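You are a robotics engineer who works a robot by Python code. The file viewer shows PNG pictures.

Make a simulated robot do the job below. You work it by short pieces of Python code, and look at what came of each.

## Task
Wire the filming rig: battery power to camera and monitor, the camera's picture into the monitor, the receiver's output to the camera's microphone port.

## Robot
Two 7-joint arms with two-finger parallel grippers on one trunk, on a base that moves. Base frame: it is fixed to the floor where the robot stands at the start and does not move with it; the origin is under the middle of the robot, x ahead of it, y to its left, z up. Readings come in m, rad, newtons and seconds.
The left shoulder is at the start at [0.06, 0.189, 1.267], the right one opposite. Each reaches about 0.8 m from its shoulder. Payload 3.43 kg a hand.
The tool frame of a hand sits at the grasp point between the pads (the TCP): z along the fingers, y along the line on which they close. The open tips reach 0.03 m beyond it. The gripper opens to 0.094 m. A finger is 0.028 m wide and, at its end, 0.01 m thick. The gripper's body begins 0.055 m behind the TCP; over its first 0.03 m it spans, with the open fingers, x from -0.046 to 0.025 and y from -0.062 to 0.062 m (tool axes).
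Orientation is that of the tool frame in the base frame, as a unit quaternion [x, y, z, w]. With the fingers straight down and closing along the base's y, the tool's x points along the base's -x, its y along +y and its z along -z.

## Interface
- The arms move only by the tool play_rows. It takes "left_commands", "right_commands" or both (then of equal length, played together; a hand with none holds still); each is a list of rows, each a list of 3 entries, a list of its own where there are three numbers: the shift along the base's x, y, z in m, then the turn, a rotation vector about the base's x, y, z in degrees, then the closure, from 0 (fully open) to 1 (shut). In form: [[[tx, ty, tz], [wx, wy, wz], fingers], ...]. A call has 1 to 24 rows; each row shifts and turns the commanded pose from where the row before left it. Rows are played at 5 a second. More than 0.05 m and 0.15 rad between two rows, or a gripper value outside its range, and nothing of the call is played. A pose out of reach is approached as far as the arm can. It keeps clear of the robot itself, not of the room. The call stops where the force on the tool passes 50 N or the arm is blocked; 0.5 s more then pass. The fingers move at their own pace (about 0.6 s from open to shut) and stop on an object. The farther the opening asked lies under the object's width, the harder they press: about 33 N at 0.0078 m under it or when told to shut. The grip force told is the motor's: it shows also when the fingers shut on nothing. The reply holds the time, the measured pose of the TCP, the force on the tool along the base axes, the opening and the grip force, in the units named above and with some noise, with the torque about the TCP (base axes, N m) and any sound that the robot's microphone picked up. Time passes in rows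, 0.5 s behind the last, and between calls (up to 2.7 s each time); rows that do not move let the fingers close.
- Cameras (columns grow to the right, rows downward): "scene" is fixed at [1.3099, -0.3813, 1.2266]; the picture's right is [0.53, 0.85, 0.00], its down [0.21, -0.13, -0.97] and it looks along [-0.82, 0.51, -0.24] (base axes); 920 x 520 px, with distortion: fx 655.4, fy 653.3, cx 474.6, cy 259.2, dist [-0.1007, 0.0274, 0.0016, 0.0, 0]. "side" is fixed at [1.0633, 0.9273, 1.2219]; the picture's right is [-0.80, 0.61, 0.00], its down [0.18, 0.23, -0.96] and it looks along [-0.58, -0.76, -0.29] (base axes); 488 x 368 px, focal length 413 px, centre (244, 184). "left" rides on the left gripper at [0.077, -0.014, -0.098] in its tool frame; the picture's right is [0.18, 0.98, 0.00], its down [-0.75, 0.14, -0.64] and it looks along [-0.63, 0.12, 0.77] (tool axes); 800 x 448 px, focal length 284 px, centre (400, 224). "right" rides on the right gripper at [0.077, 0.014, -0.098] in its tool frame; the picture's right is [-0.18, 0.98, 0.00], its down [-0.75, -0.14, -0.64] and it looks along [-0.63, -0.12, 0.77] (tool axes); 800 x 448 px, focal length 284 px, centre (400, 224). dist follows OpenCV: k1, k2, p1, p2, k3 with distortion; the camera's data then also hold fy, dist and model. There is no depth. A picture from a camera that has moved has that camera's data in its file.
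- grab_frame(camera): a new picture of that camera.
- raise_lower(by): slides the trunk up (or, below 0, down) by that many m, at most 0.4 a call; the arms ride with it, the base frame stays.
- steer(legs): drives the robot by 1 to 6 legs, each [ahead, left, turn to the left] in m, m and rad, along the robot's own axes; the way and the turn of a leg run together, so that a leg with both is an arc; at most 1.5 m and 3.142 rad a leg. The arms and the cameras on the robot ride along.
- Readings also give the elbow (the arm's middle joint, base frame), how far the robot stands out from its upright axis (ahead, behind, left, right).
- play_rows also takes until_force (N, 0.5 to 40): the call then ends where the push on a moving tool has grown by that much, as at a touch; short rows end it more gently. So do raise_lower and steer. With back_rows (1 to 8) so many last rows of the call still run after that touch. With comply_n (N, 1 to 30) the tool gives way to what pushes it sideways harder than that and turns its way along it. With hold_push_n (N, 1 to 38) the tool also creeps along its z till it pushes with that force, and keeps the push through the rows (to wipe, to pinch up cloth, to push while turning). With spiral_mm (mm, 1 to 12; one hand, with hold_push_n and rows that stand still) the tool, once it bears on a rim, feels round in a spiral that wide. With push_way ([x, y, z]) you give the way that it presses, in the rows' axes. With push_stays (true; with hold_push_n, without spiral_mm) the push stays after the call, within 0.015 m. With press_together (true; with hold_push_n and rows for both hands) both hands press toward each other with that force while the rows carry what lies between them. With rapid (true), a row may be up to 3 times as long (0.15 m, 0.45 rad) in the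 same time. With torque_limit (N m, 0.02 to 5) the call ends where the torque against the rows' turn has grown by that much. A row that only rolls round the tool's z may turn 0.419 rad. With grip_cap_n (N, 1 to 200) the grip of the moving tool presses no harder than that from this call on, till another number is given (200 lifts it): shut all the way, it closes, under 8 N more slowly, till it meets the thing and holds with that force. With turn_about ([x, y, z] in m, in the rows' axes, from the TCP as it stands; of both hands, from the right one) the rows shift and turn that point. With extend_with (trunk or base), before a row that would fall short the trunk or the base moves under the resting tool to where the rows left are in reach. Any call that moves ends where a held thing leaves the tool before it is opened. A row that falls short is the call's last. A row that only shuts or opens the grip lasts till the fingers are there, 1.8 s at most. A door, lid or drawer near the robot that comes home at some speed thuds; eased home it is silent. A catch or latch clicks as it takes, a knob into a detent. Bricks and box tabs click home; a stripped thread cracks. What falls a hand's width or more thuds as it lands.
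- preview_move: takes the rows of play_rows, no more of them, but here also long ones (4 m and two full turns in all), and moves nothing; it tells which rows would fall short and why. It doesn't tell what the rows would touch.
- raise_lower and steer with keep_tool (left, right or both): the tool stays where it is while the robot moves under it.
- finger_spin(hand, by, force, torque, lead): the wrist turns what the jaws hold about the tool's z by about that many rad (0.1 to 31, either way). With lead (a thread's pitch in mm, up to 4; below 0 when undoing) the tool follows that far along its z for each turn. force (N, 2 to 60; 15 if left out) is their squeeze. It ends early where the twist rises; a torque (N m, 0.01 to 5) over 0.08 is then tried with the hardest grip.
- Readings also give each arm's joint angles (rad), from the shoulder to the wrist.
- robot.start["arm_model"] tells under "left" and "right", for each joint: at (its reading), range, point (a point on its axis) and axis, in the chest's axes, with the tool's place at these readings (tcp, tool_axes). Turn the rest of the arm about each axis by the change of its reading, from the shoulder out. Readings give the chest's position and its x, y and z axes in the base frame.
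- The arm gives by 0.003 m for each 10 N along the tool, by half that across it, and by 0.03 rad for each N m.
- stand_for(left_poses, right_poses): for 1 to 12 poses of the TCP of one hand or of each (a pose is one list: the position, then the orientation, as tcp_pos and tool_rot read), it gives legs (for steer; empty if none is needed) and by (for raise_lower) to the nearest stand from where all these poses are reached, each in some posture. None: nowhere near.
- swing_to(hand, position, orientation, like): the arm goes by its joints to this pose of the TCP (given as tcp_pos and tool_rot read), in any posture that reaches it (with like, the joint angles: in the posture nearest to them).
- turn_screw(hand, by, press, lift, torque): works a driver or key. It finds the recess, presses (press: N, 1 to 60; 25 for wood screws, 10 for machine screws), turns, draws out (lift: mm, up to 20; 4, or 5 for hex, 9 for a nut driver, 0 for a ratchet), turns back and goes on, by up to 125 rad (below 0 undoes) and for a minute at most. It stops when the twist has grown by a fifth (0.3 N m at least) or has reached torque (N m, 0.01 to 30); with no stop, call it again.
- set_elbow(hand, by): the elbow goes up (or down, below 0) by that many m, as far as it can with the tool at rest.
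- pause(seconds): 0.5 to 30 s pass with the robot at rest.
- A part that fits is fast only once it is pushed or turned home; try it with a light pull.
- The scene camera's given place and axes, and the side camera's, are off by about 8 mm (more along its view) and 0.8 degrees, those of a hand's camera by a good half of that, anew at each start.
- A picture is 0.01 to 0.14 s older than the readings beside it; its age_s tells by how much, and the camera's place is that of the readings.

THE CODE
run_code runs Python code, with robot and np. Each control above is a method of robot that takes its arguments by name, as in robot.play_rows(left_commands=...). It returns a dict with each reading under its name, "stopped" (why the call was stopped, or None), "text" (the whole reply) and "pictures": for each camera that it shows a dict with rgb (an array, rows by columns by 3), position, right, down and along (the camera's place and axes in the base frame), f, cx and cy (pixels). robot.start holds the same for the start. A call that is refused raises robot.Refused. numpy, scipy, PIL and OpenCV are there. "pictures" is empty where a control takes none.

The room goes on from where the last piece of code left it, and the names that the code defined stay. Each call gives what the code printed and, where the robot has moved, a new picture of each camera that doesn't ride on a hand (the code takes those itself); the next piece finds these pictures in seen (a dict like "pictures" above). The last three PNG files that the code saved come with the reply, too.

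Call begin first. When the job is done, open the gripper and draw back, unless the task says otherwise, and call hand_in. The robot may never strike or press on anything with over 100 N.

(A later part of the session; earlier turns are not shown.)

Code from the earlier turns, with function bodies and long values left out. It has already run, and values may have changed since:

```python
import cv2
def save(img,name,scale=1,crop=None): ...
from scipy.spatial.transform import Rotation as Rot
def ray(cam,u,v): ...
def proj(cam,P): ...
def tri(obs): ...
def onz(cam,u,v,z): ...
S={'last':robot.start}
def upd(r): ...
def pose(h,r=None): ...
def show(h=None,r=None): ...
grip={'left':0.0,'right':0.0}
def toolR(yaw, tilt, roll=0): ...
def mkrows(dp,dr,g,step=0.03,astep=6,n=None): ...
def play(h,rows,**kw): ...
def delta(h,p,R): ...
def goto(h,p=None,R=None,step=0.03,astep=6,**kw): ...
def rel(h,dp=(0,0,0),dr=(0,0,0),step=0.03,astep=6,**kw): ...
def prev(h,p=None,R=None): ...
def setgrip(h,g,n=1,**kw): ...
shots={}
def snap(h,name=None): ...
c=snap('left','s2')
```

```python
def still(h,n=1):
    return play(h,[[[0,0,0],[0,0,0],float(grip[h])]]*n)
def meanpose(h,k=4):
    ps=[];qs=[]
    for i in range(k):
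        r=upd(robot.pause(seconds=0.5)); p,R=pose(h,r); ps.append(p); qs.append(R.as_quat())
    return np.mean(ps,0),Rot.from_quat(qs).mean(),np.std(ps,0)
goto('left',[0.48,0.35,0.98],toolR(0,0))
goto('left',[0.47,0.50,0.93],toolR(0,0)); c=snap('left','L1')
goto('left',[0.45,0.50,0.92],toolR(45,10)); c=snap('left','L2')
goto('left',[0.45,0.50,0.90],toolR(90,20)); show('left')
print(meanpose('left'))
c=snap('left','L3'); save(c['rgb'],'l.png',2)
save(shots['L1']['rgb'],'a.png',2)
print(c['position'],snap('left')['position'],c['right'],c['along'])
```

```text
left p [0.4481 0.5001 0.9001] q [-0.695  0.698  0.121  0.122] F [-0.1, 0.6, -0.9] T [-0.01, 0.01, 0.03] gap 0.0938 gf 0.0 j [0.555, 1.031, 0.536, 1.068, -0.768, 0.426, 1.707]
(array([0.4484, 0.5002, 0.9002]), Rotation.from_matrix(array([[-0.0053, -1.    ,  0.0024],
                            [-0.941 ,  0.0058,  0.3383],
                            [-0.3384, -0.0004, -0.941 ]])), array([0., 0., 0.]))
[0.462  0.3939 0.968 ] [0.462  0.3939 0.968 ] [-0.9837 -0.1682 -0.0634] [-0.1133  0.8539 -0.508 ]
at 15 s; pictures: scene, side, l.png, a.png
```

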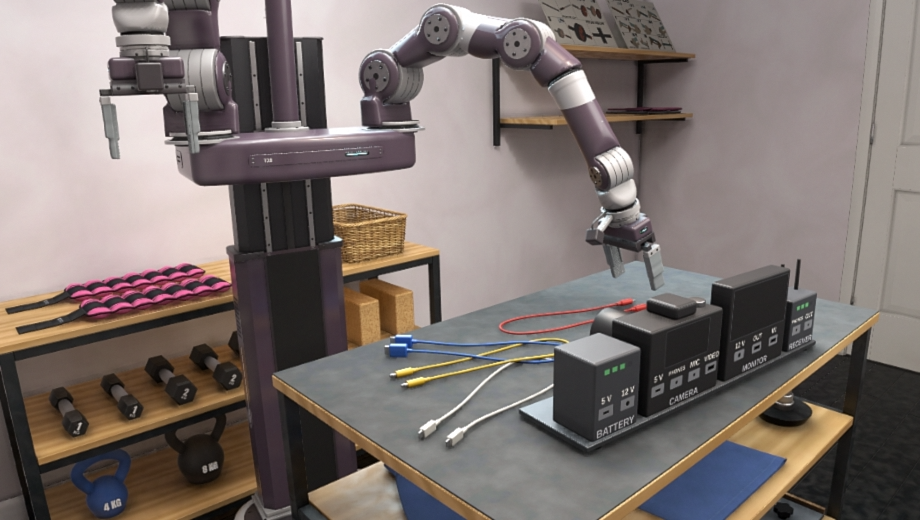

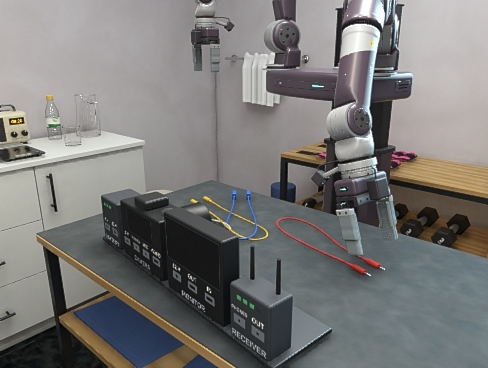

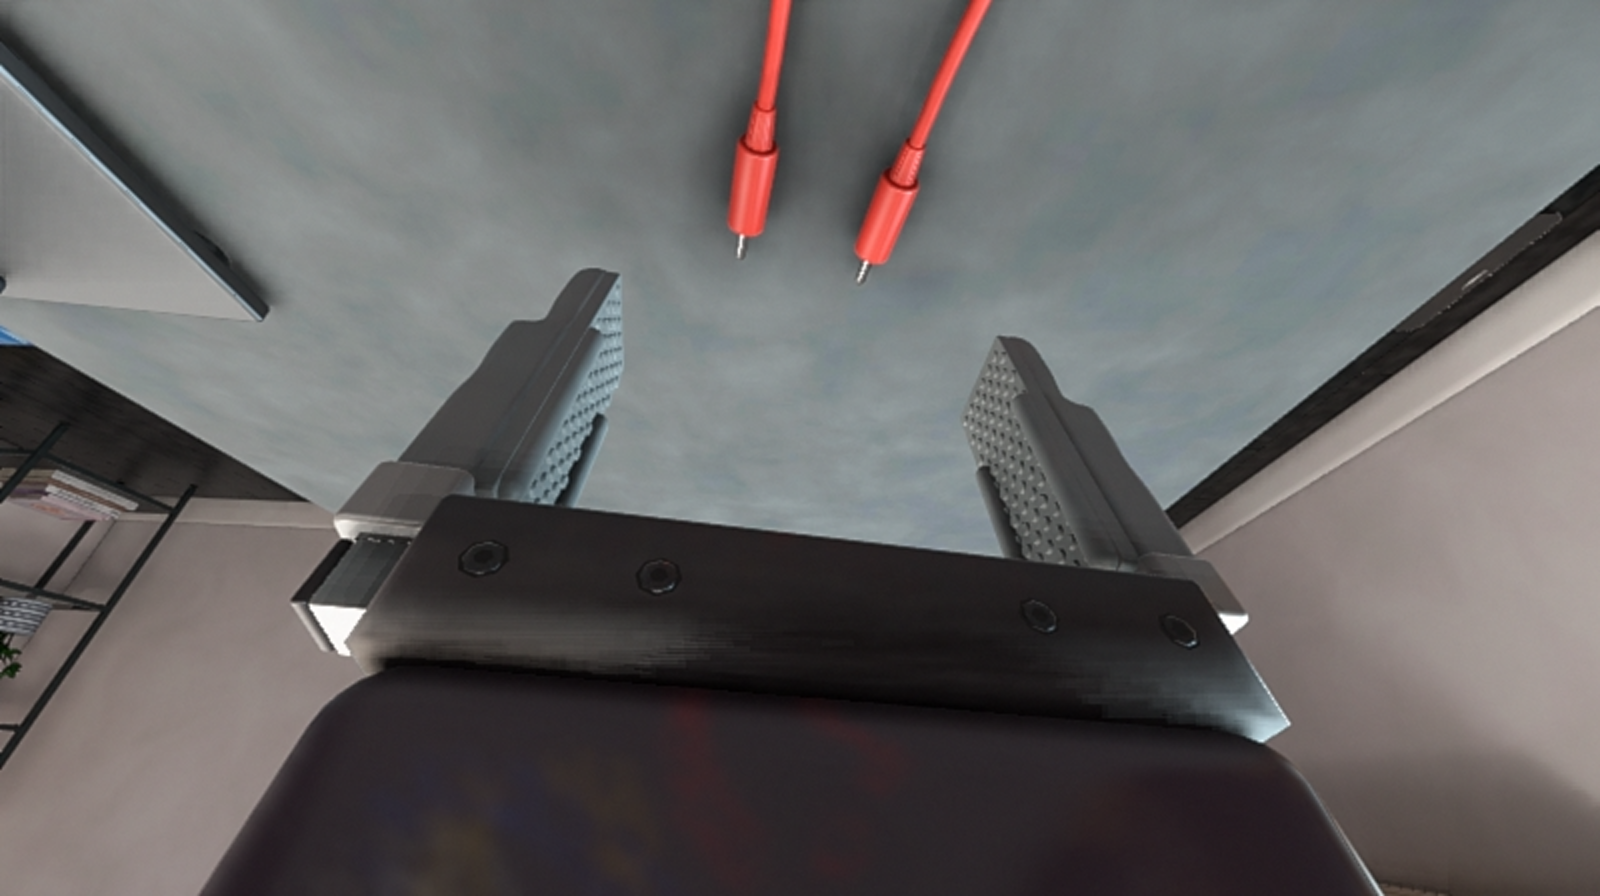

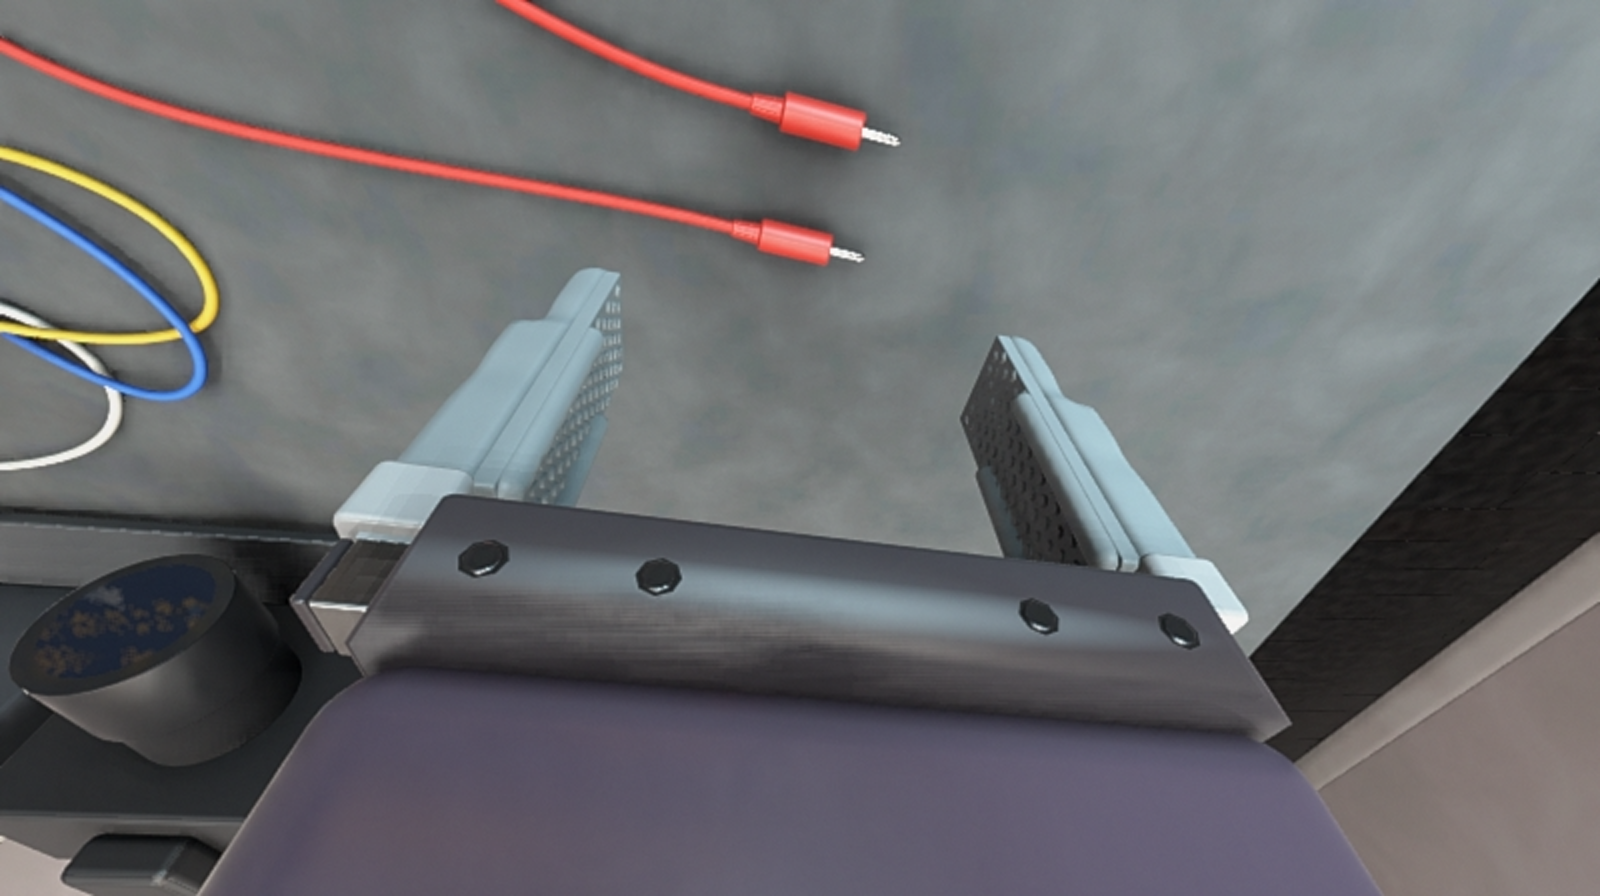

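```python
def view(h,name,p,R):
    goto(h,p,R); upd(robot.pause(seconds=0.5)); c=snap(h,name)
    pp,RR=pose(h); print(name,pp,round(np.degrees((RR*R.inv()).magnitude()),1),S['last'][h+'_joint angles'])
    return c
view('left','L4',[0.45,0.52,0.90],toolR(90,-10))
view('left','L5',[0.41,0.50,0.90],toolR(135,10))
view('left','L6',[0.47,0.50,0.90],toolR(60,0,20))
view('left','L7',[0.47,0.50,0.90],toolR(0,-15,0))
view('left','L8',[0.47,0.47,0.90],toolR(-45,10,0))
view('left','L9',[0.45,0.47,0.90],toolR(-90,0,0))
view('left','L10',[0.46,0.44,0.90],toolR(-60,-5,-15))
view('left','L11',[0.45,0.40,0.98],toolR(0,0,0))
def rect(c,z,x0,x1,y0,y1,res=0.0005,mask=None):
    xs=np.arange(x0,x1,res);ys=np.arange(y0,y1,res)
    X,Y=np.meshgrid(xs,ys)
    P=np.stack([X,Y,np.full_like(X,z)],-1)-c['position']
    w=P@c['along']
    u=(P@c['right'])/w*c['f']+c['cx']-0.5; v=(P@c['down'])/w*c['f']+c['cy']-0.5
    u[w<=0]=-10
    out=cv2.remap(c['rgb'],u.astype('f4'),v.astype('f4'),cv2.INTER_CUBIC)
    return out,u,v
ims=[rect(shots['L%d'%i],0.826,0.35,0.55,0.40,0.60)[0] for i in range(1,12)]
ims.append(ims[0]*0)
save(np.vstack([np.hstack(ims[i*4:i*4+4]) for i in range(3)]),'a.png')
```

```text
L4 [0.4516 0.5199 0.9001] 0.2 [0.754, 1.403, 0.115, 0.824, 0.159, 0.923, 0.716]
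L5 [0.4092 0.5027 0.9005] 0.2 [0.654, 1.115, 0.347, 1.154, -0.319, 0.571, 1.979]
L6 [0.4619 0.4973 0.8993] 8.8 [0.543, 1.539, -0.159, 0.997, -0.344, 0.956, 0.885]
L7 [0.4636 0.4975 0.9003] 44.1 [0.564, 1.539, -0.157, 0.976, -0.269, 0.962, 0.36]
L8 [0.4693 0.4709 0.9006] 0.5 [0.677, 1.319, -0.014, 1.271, 0.339, 0.571, -1.752]
L9 [0.4502 0.4685 0.8982] 0.3 [0.62, 1.265, 0.031, 1.323, -0.007, 0.518, -2.183]
L10 [0.459  0.4405 0.8999] 0.7 [0.524, 1.435, -0.058, 1.059, -0.106, 0.962, -1.524]
L11 [0.4518 0.4002 0.9817] 0.3 [0.494, 0.939, 0.108, 1.6, -0.003, 0.494, -0.496]
at 37 s; pictures: scene, side, a.png
```

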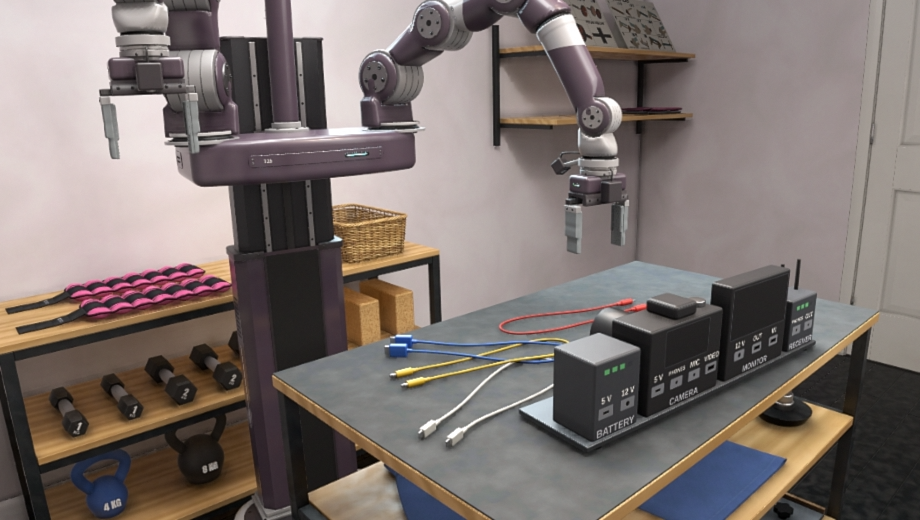

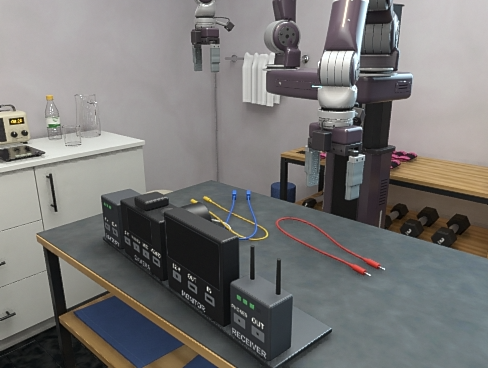

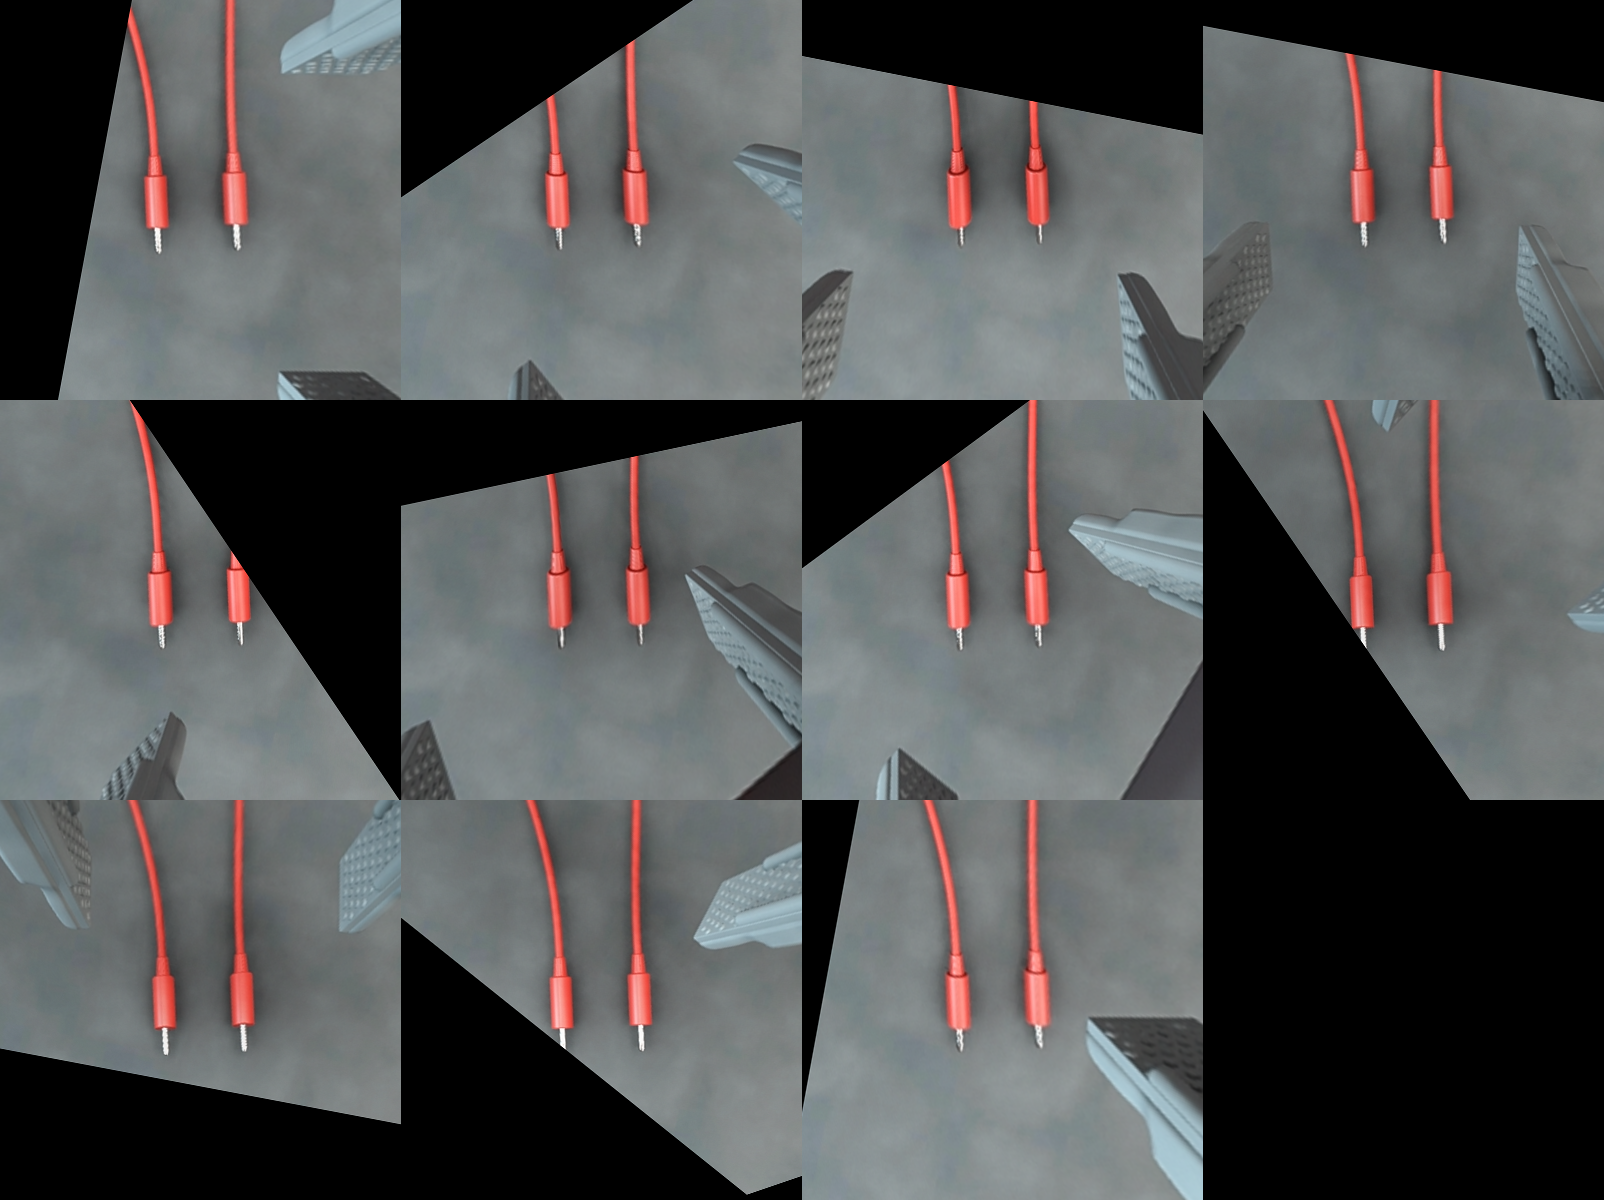

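```python
from scipy.optimize import least_squares
def gmask(h):
    m=np.ones((448,800),np.uint8)
    poly=np.array([(0,896),(180,896),(280,590),(325,505),(500,305),(575,255),(635,260),(635,400),(600,500),(985,540),(950,415),(995,320),(1040,330),(1110,400),(1260,600),(1300,720),(1400,896)])/2
    if h=='right': poly=np.array([(800-x,y) for x,y in poly])
    cv2.fillPoly(m,[poly.astype(np.int32)],0)
    return cv2.erode(m,np.ones((21,21),np.uint8),borderValue=0)
# nominal mount (from the picture data) and corrections
MOUNT={'left':np.zeros(6),'right':np.zeros(6)}
def camR(c): return np.stack([c['right'],c['down'],c['along']],1)
def corr(c,x=None,dp=None):
    if 'hand' not in c: return c
    if x is None: x=MOUNT[c['hand']]
    R=camR(c); U,_,Vt=np.linalg.svd(R); R=U@Vt
    p=c['position']+R@x[:3]; R2=R@Rot.from_rotvec(x[3:6]).as_matrix()
    if dp is not None:
        p=p+dp[:3]; R2=Rot.from_rotvec(dp[3:]).as_matrix()@R2
    d=dict(c); d.pop('hand'); d.update(position=p,right=R2[:,0],down=R2[:,1],along=R2[:,2]); return d
def texmatch(names,z,box,res=0.001,ps=20,sr=7):
    x0,x1,y0,y1=box; G=[];M=[];UV=[]
    for n in names:
        c=shots[n]; cc=corr(c); im,u,v=rect(cc,z,x0,x1,y0,y1,res)
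        m=cv2.remap(gmask(c['hand']),u.astype('f4'),v.astype('f4'),cv2.INTER_NEAREST)
        f=im.astype('f4'); sat=(f.max(2)-f.min(2))>35
        m[cv2.dilate((sat|(f.mean(2)>190)).astype('u1'),np.ones((19,19),'u1'))>0]=0
        X,Y=np.meshgrid(np.arange(x0,x1,res),np.arange(y0,y1,res))
        dist=np.sqrt((X-cc['position'][0])**2+(Y-cc['position'][1])**2+(z-cc['position'][2])**2)
        m[(cc['position'][2]-z)/dist<0.5]=0
        g=np.log(f.mean(2)+1); mf=m.astype('f4')
        g=cv2.GaussianBlur(g*mf,(0,0),1.3)/(cv2.GaussianBlur(mf,(0,0),1.3)+1e-6)-cv2.GaussianBlur(g*mf,(0,0),6)/(cv2.GaussianBlur(mf,(0,0),6)+1e-6)
        G.append((g*mf).astype('f4'));M.append(m);UV.append((u+.5,v+.5))
    out=[]
    H,W=G[0].shape;b=ps+sr
    for i in range(len(names)):
        for j in range(i+1,len(names)):
            for yy in range(b,H-b-1,20):
                for xx in range(b,W-b-1,20):
                    if M[i][yy-ps:yy+ps+1,xx-ps:xx+ps+1].min()==0 or M[j][yy-b:yy+b+1,xx-b:xx+b+1].min()==0: continue
                    sc_=cv2.matchTemplate(G[j][yy-b:yy+b+1,xx-b:xx+b+1],G[i][yy-ps:yy+ps+1,xx-ps:xx+ps+1],cv2.TM_CCOEFF_NORMED)
                    k=np.unravel_index(sc_.argmax(),sc_.shape)
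                    if sc_[k]<0.7 or min(k)==0 or max(k)==2*sr: continue
                    a,b_=k
                    dy=0.5*(sc_[a-1,b_]-sc_[a+1,b_])/(sc_[a-1,b_]-2*sc_[k]+sc_[a+1,b_]); dx=0.5*(sc_[a,b_-1]-sc_[a,b_+1])/(sc_[a,b_-1]-2*sc_[k]+sc_[a,b_+1])
                    Pj=np.array([x0+(xx+b_-sr+dx)*res,y0+(yy+a-sr+dy)*res,z])
                    uj=proj(corr(shots[names[j]]),Pj)[0]
                    out.append((i,j,UV[i][0][yy,xx],UV[i][1][yy,xx],uj[0],uj[1]))
    return np.array(out),G
def onz_v(c,u,v,z):
    d=np.outer((u-c['cx'])/c['f'],c['right'])+np.outer((v-c['cy'])/c['f'],c['down'])+c['along']
    return c['position']+d*((z-c['position'][2])/d[:,2])[:,None]
def fitmount(names,mt,h,z0,zprior=0.01):
    n=len(names)
    def res_(x):
        cams=[corr(shots[names[i]],x[:6],x[7+6*i:13+6*i]) for i in range(n)]
        A=np.zeros((len(mt),3));B=A.copy()
        for i in range(n):
            k=mt[:,0]==i; A[k]=onz_v(cams[i],mt[k,2],mt[k,3],x[6])
            k=mt[:,1]==i; B[k]=onz_v(cams[i],mt[k,4],mt[k,5],x[6])
        pr=np.r_[x[:3]/0.004,x[3:6]/0.008,(x[6]-z0)/zprior,(x[7:].reshape(n,6)/np.array([.0005]*3+[.0015]*3)).ravel()]
        return np.r_[((A-B)[:,:2]/0.0012).ravel(),pr]
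    x=np.r_[MOUNT[h],z0,np.zeros(6*n)]
    s=least_squares(res_,x,loss='soft_l1',x_scale=0.001)
    sd=np.sqrt(np.diag(np.linalg.inv(s.jac.T@s.jac)))
    print('mount',s.x[:6],'z',s.x[6],'sd',sd[:7],'rms mm',1.2*np.sqrt(np.median(s.fun[:2*len(mt)]**2))*1.48)
    return s.x
namesL=['L%d'%i for i in range(1,12)]
mt,G=texmatch(namesL,0.820,(0.30,0.62,0.28,0.76)); print(len(mt),np.bincount(np.r_[mt[:,0],mt[:,1]].astype(int)))
xL=fitmount(namesL,mt,'left',0.82)
print(xL[7:].reshape(-1,6)*1000)
save(np.clip(np.hstack(G[:5])*4000+128,0,255).astype('u1'),'a.png')
```

```text
159 [49 33 35 10 19 23 23 18 14 11 83]
mount [-0.0012  0.0023 -0.0009  0.0022 -0.0009  0.005 ] z 0.8197716733878289 sd [0.0006 0.001  0.0012 0.0019 0.0037 0.0039 0.0013] rms mm 0.17934567329565476
[[ 0.1327  0.0678  0.0733 -0.3743 -0.425   0.3711]
 [-0.0985 -0.2767  0.517  -0.1511  0.1721 -1.139 ]
 [ 0.6242  0.0839 -0.1591 -0.0874 -0.2314 -0.9952]
 [-0.3252  0.2101  0.1213  0.4261  0.5809  0.2145]
 [ 0.1522 -0.2089 -0.3743 -0.7216 -0.4829  0.1392]
 [-0.4194  0.1088 -0.0282  0.1848  0.6106  0.2929]
 [ 0.2254 -0.0044  0.0351 -0.2393 -0.8445  0.679 ]
 [ 0.1046  0.1782  0.1753  0.1054 -0.3231  0.4687]
 [-0.1802 -0.1147 -0.0563 -0.1684  0.2997 -0.1658]
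 [-0.0575 -0.0181 -0.0036 -0.0411  0.0664 -0.0113]
 [-0.0551 -0.0488 -0.2323  0.5773  0.2383 -0.3734]]
at 37 s; pictures: a.png
```

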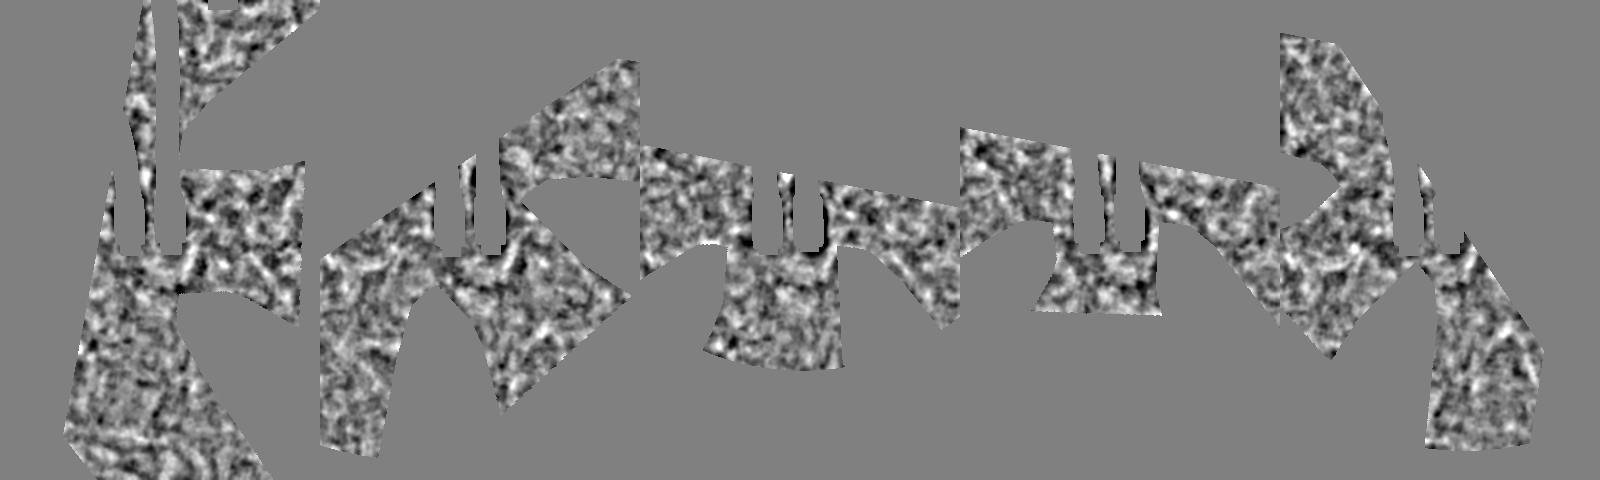

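```python
def fitmount(names,mt,h,z0,zprior=0.01,sig=0.0005):
    n=len(names)
    def res_(x):
        cams=[corr(shots[names[i]],x[:6],x[7+6*i:13+6*i]) for i in range(n)]
        A=np.zeros((len(mt),3));B=A.copy()
        for i in range(n):
            k=mt[:,0]==i; A[k]=onz_v(cams[i],mt[k,2],mt[k,3],x[6])
            k=mt[:,1]==i; B[k]=onz_v(cams[i],mt[k,4],mt[k,5],x[6])
        pr=np.r_[x[:3]/0.003,x[3:6]/0.006,(x[6]-z0)/zprior,(x[7:].reshape(n,6)/np.array([.0004]*3+[.0015]*3)).ravel()]
        return np.r_[((A-B)[:,:2]/sig).ravel(),pr]
    x=np.r_[MOUNT[h],z0,np.zeros(6*n)]
    s=least_squares(res_,x,loss='soft_l1',x_scale=0.001)
    sd=np.sqrt(np.diag(np.linalg.inv(s.jac.T@s.jac)))
    print('mount',s.x[:6],'z',s.x[6],'sd',sd[:7],'rms mm',sig*1000*np.sqrt(np.median(s.fun[:2*len(mt)]**2))*1.48)
    return s.x
MOUNT['left']=xL[:6].copy()
mt,G=texmatch(namesL,0.820,(0.30,0.62,0.28,0.76),ps=14,sr=3); print(len(mt),np.bincount(np.r_[mt[:,0],mt[:,1]].astype(int)))
xL=fitmount(namesL,mt,'left',0.82); MOUNT['left']=xL[:6].copy()
print((xL[7:].reshape(-1,6)*1000).std(0))
class Short(Exception): pass
def check(**cmds):
    t=robot.preview_move(**cmds)['text']
    if 'every row is in reach' not in t: raise Short(t)
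def play(h,rows,pv=True,**kw):
    for i in range(0,len(rows),24):
        if pv and any(np.any(r_[0]) or np.any(r_[1]) for r_ in rows[i:i+24]): check(**{h+'_commands':rows[i:i+24]})
        r=upd(robot.play_rows(**{h+'_commands':rows[i:i+24]},**kw))
        if r['stopped']: break
    return r
print(robot.preview_move(left_commands=[[[0,0,0],[0,0,0],0]]).keys())
prev('left',[0.47,0.50,0.90],toolR(0,-15,0))
```

```text
499 [120 113 107  70  88  97  87  50  50  37 179]
mount [-0.0016  0.0021 -0.0004  0.0024 -0.0024  0.0087] z 0.8197867456815582 sd [0.0003 0.0007 0.0009 0.0009 0.0021 0.0022 0.001 ] rms mm 0.20196270119574788
[0.4327 0.2652 0.566  0.8064 0.8097 1.0076]
dict_keys(['stopped', 'text', 'every row is in reach', 'pictures'])
left hand would fall short: row 11, 12 (row 11: joint 6 at its end (1 is at the shoulder); short by 0.012 m and 0.017 rad; no clear posture reaches the last pose from here; it does with the base 0.1 m ahead and 0.0 to the left; it does with the tool turned by [0.175, -0.192, -0.052] rad about the base axes; with extend_with the robot looks for a place from which the rows are in reach)
at 37 s; pictures: scene, side
```

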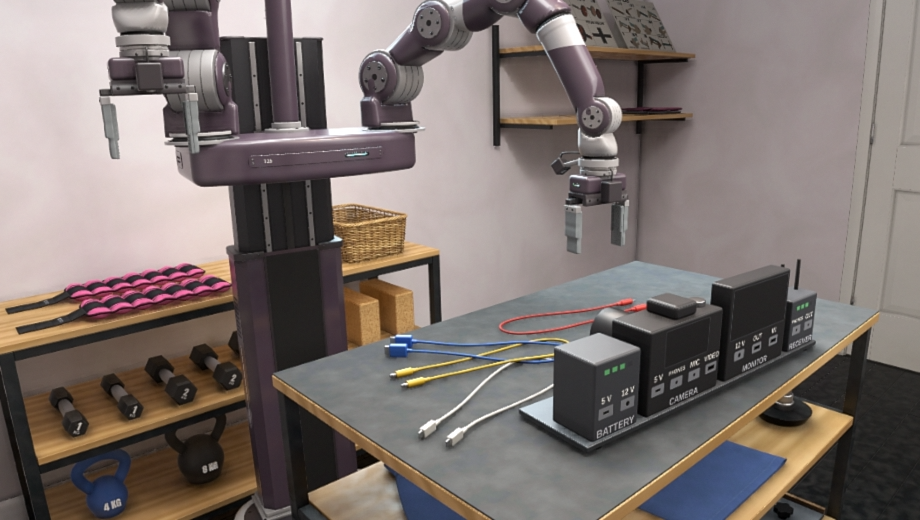

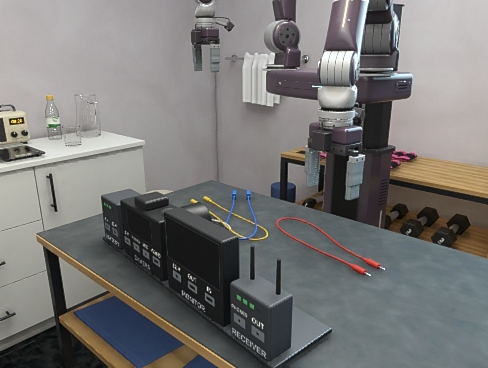

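```python
goto('left',[0.36,0.36,1.10],toolR(0,0))
goto('right',[0.45,-0.10,1.05],toolR(0,0))
def tview(h,name,p,R):
    try: return view(h,name,p,R)
    except Short as e: print(name,'short',str(e)[:200])
tview('right','R1',[0.46,-0.03,0.98],toolR(0,0))
tview('right','R2',[0.44,-0.02,0.90],toolR(0,10))
tview('right','R3',[0.43,0.0,0.90],toolR(50,10))
tview('right','R4',[0.42,0.03,0.89],toolR(70,25))
tview('right','R5',[0.44,0.02,0.90],toolR(100,0))
tview('right','R6',[0.45,-0.02,0.93],toolR(20,-5))
tview('right','R7',[0.45,-0.04,0.90],toolR(-45,10))
tview('right','R8',[0.45,-0.04,0.90],toolR(-90,15))
tview('right','R9',[0.40,-0.02,0.90],toolR(-125,10))
save(shots['R4']['rgb'],'a.png',2);save(shots['R9']['rgb'],'b.png',2);save(shots['R2']['rgb'],'c.png',2)
```

```text
R1 [ 0.46   -0.0293  0.9796] 0.2 [-0.377, 0.843, 0.264, 1.566, 0.0, 0.469, 0.377]
R2 [ 0.4397 -0.0192  0.9035] 0.3 [-0.456, 0.817, 0.639, 1.422, -0.654, 0.129, 1.101]
R3 [ 0.4306 -0.0006  0.897 ] 0.3 [-0.428, 1.251, -0.192, 1.932, -1.45, -0.079, 1.014]
R4 [0.4203 0.0294 0.8897] 0.2 [-0.389, 1.204, 0.009, 1.885, -0.908, -0.412, 0.08]
R5 short right hand would fall short: row 7 (row 7: joint 5 at its end (1 is at the shoulder); short by 0.004 m and 0.087 rad; another posture of the arm reaches the last pose; with extend_with the robot looks
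R6 short right hand would fall short: row 8, 9, 10 (row 8: joint 5 at its end (1 is at the shoulder); short by 0.008 m and 0.105 rad; another posture of the arm reaches the last pose; with extend_with the robo
R7 [ 0.4494 -0.0402  0.9004] 0.4 [-0.442, 1.278, -0.216, 1.85, 2.391, -0.241, -1.185]
R8 [ 0.4513 -0.0396  0.9006] 0.3 [-0.476, 1.335, -0.223, 1.682, 2.651, -0.518, -0.648]
R9 short right hand would fall short: row 5, 6 (row 5: joint 5 at its end (1 is at the shoulder); short by 0.004 m and 0.052 rad; another posture of the arm reaches the last pose; with extend_with the robot lo
Traceback (most recent call last):
  File "code12", line 16, in <module>
    save(shots['R4']['rgb'],'a.png',2);save(shots['R9']['rgb'],'b.png',2);save(shots['R2']['rgb'],'c.png',2)
                                            ~~~~~^^^^^^
KeyError: 'R9'
at 57 s; pictures: scene, side, a.png
```

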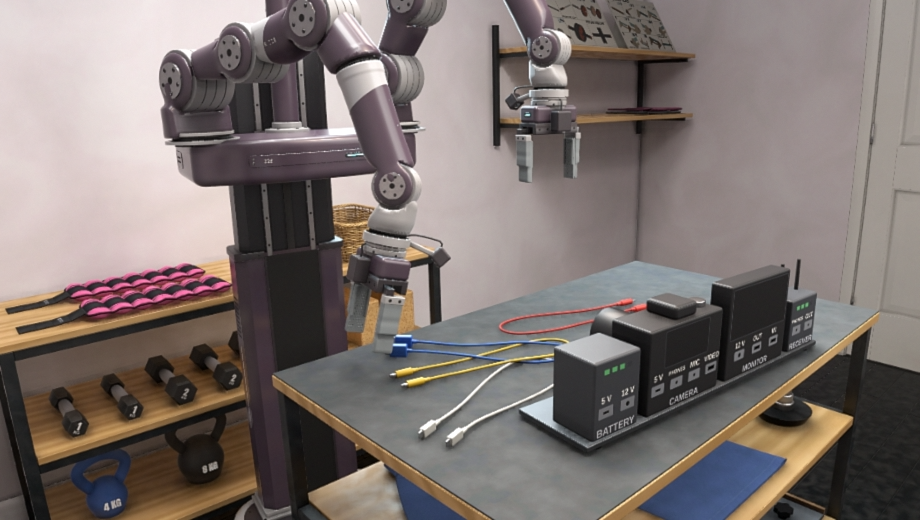

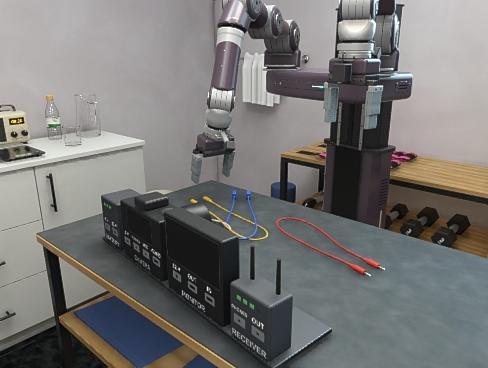

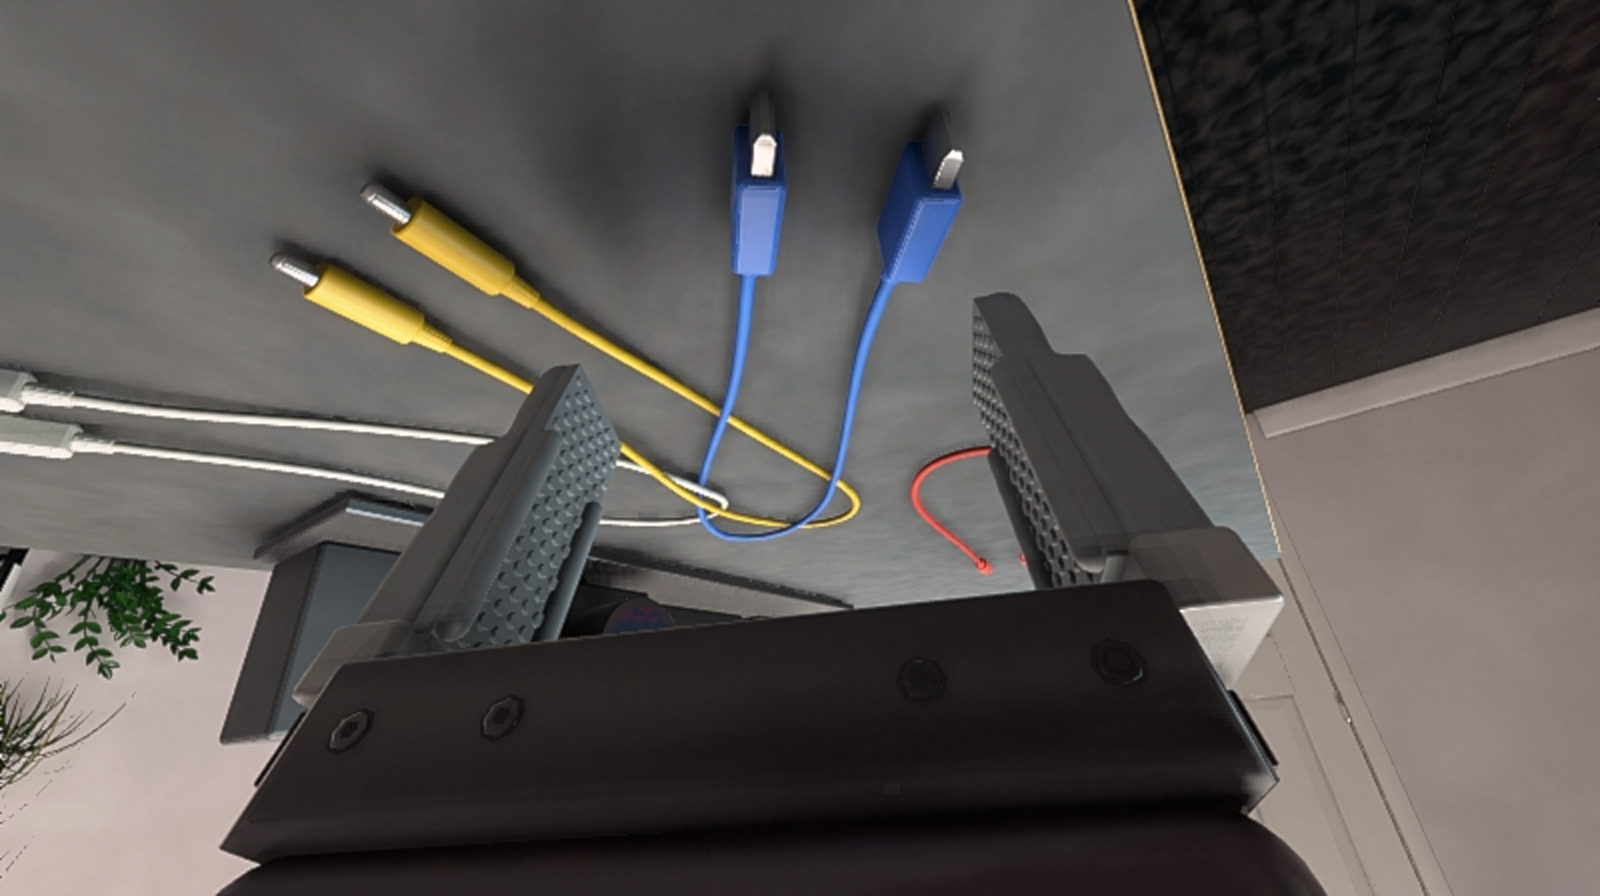

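```python
tview('right','R10',[0.47,-0.05,0.96],toolR(-80,0))
tview('right','R11',[0.56,-0.06,0.92],toolR(-70,20))
_gm=gmask
def gmask(h):
    m=_gm(h)
    return m
namesR=[n for n in shots if n.startswith('R')]
mt,G=texmatch(namesR,0.820,(0.36,0.64,-0.14,0.25),ps=13,sr=8); print(len(mt),np.bincount(np.r_[mt[:,0],mt[:,1]].astype(int)))
xR=fitmount(namesR,mt,'right',0.8198,zprior=0.001)
save(shots['R11']['rgb'],'a.png',2);save(shots['R8']['rgb'],'b.png',2);save(shots['R4']['rgb'],'c.png',8,(340,30,500,160))
```

```text
R10 short right hand would fall short: row 3 (row 3: joint 5 at its end (1 is at the shoulder); short by 0.022 m and 0.122 rad; another posture of the arm reaches the last pose; with extend_with the robot looks
R11 [ 0.5604 -0.0612  0.9185] 0.4 [-0.384, 1.482, -0.286, 1.285, 2.613, -0.747, -1.122]
73 [39 12 15  0 29 26 25]
mount [ 0.0054 -0.005   0.0044 -0.0004  0.004  -0.0146] z 0.8202264524965636 sd [0.0007 0.001  0.0011 0.0026 0.004  0.0039 0.0011] rms mm 0.4162620639805111
at 59 s; pictures: scene, side, a.png, b.png, c.png
```

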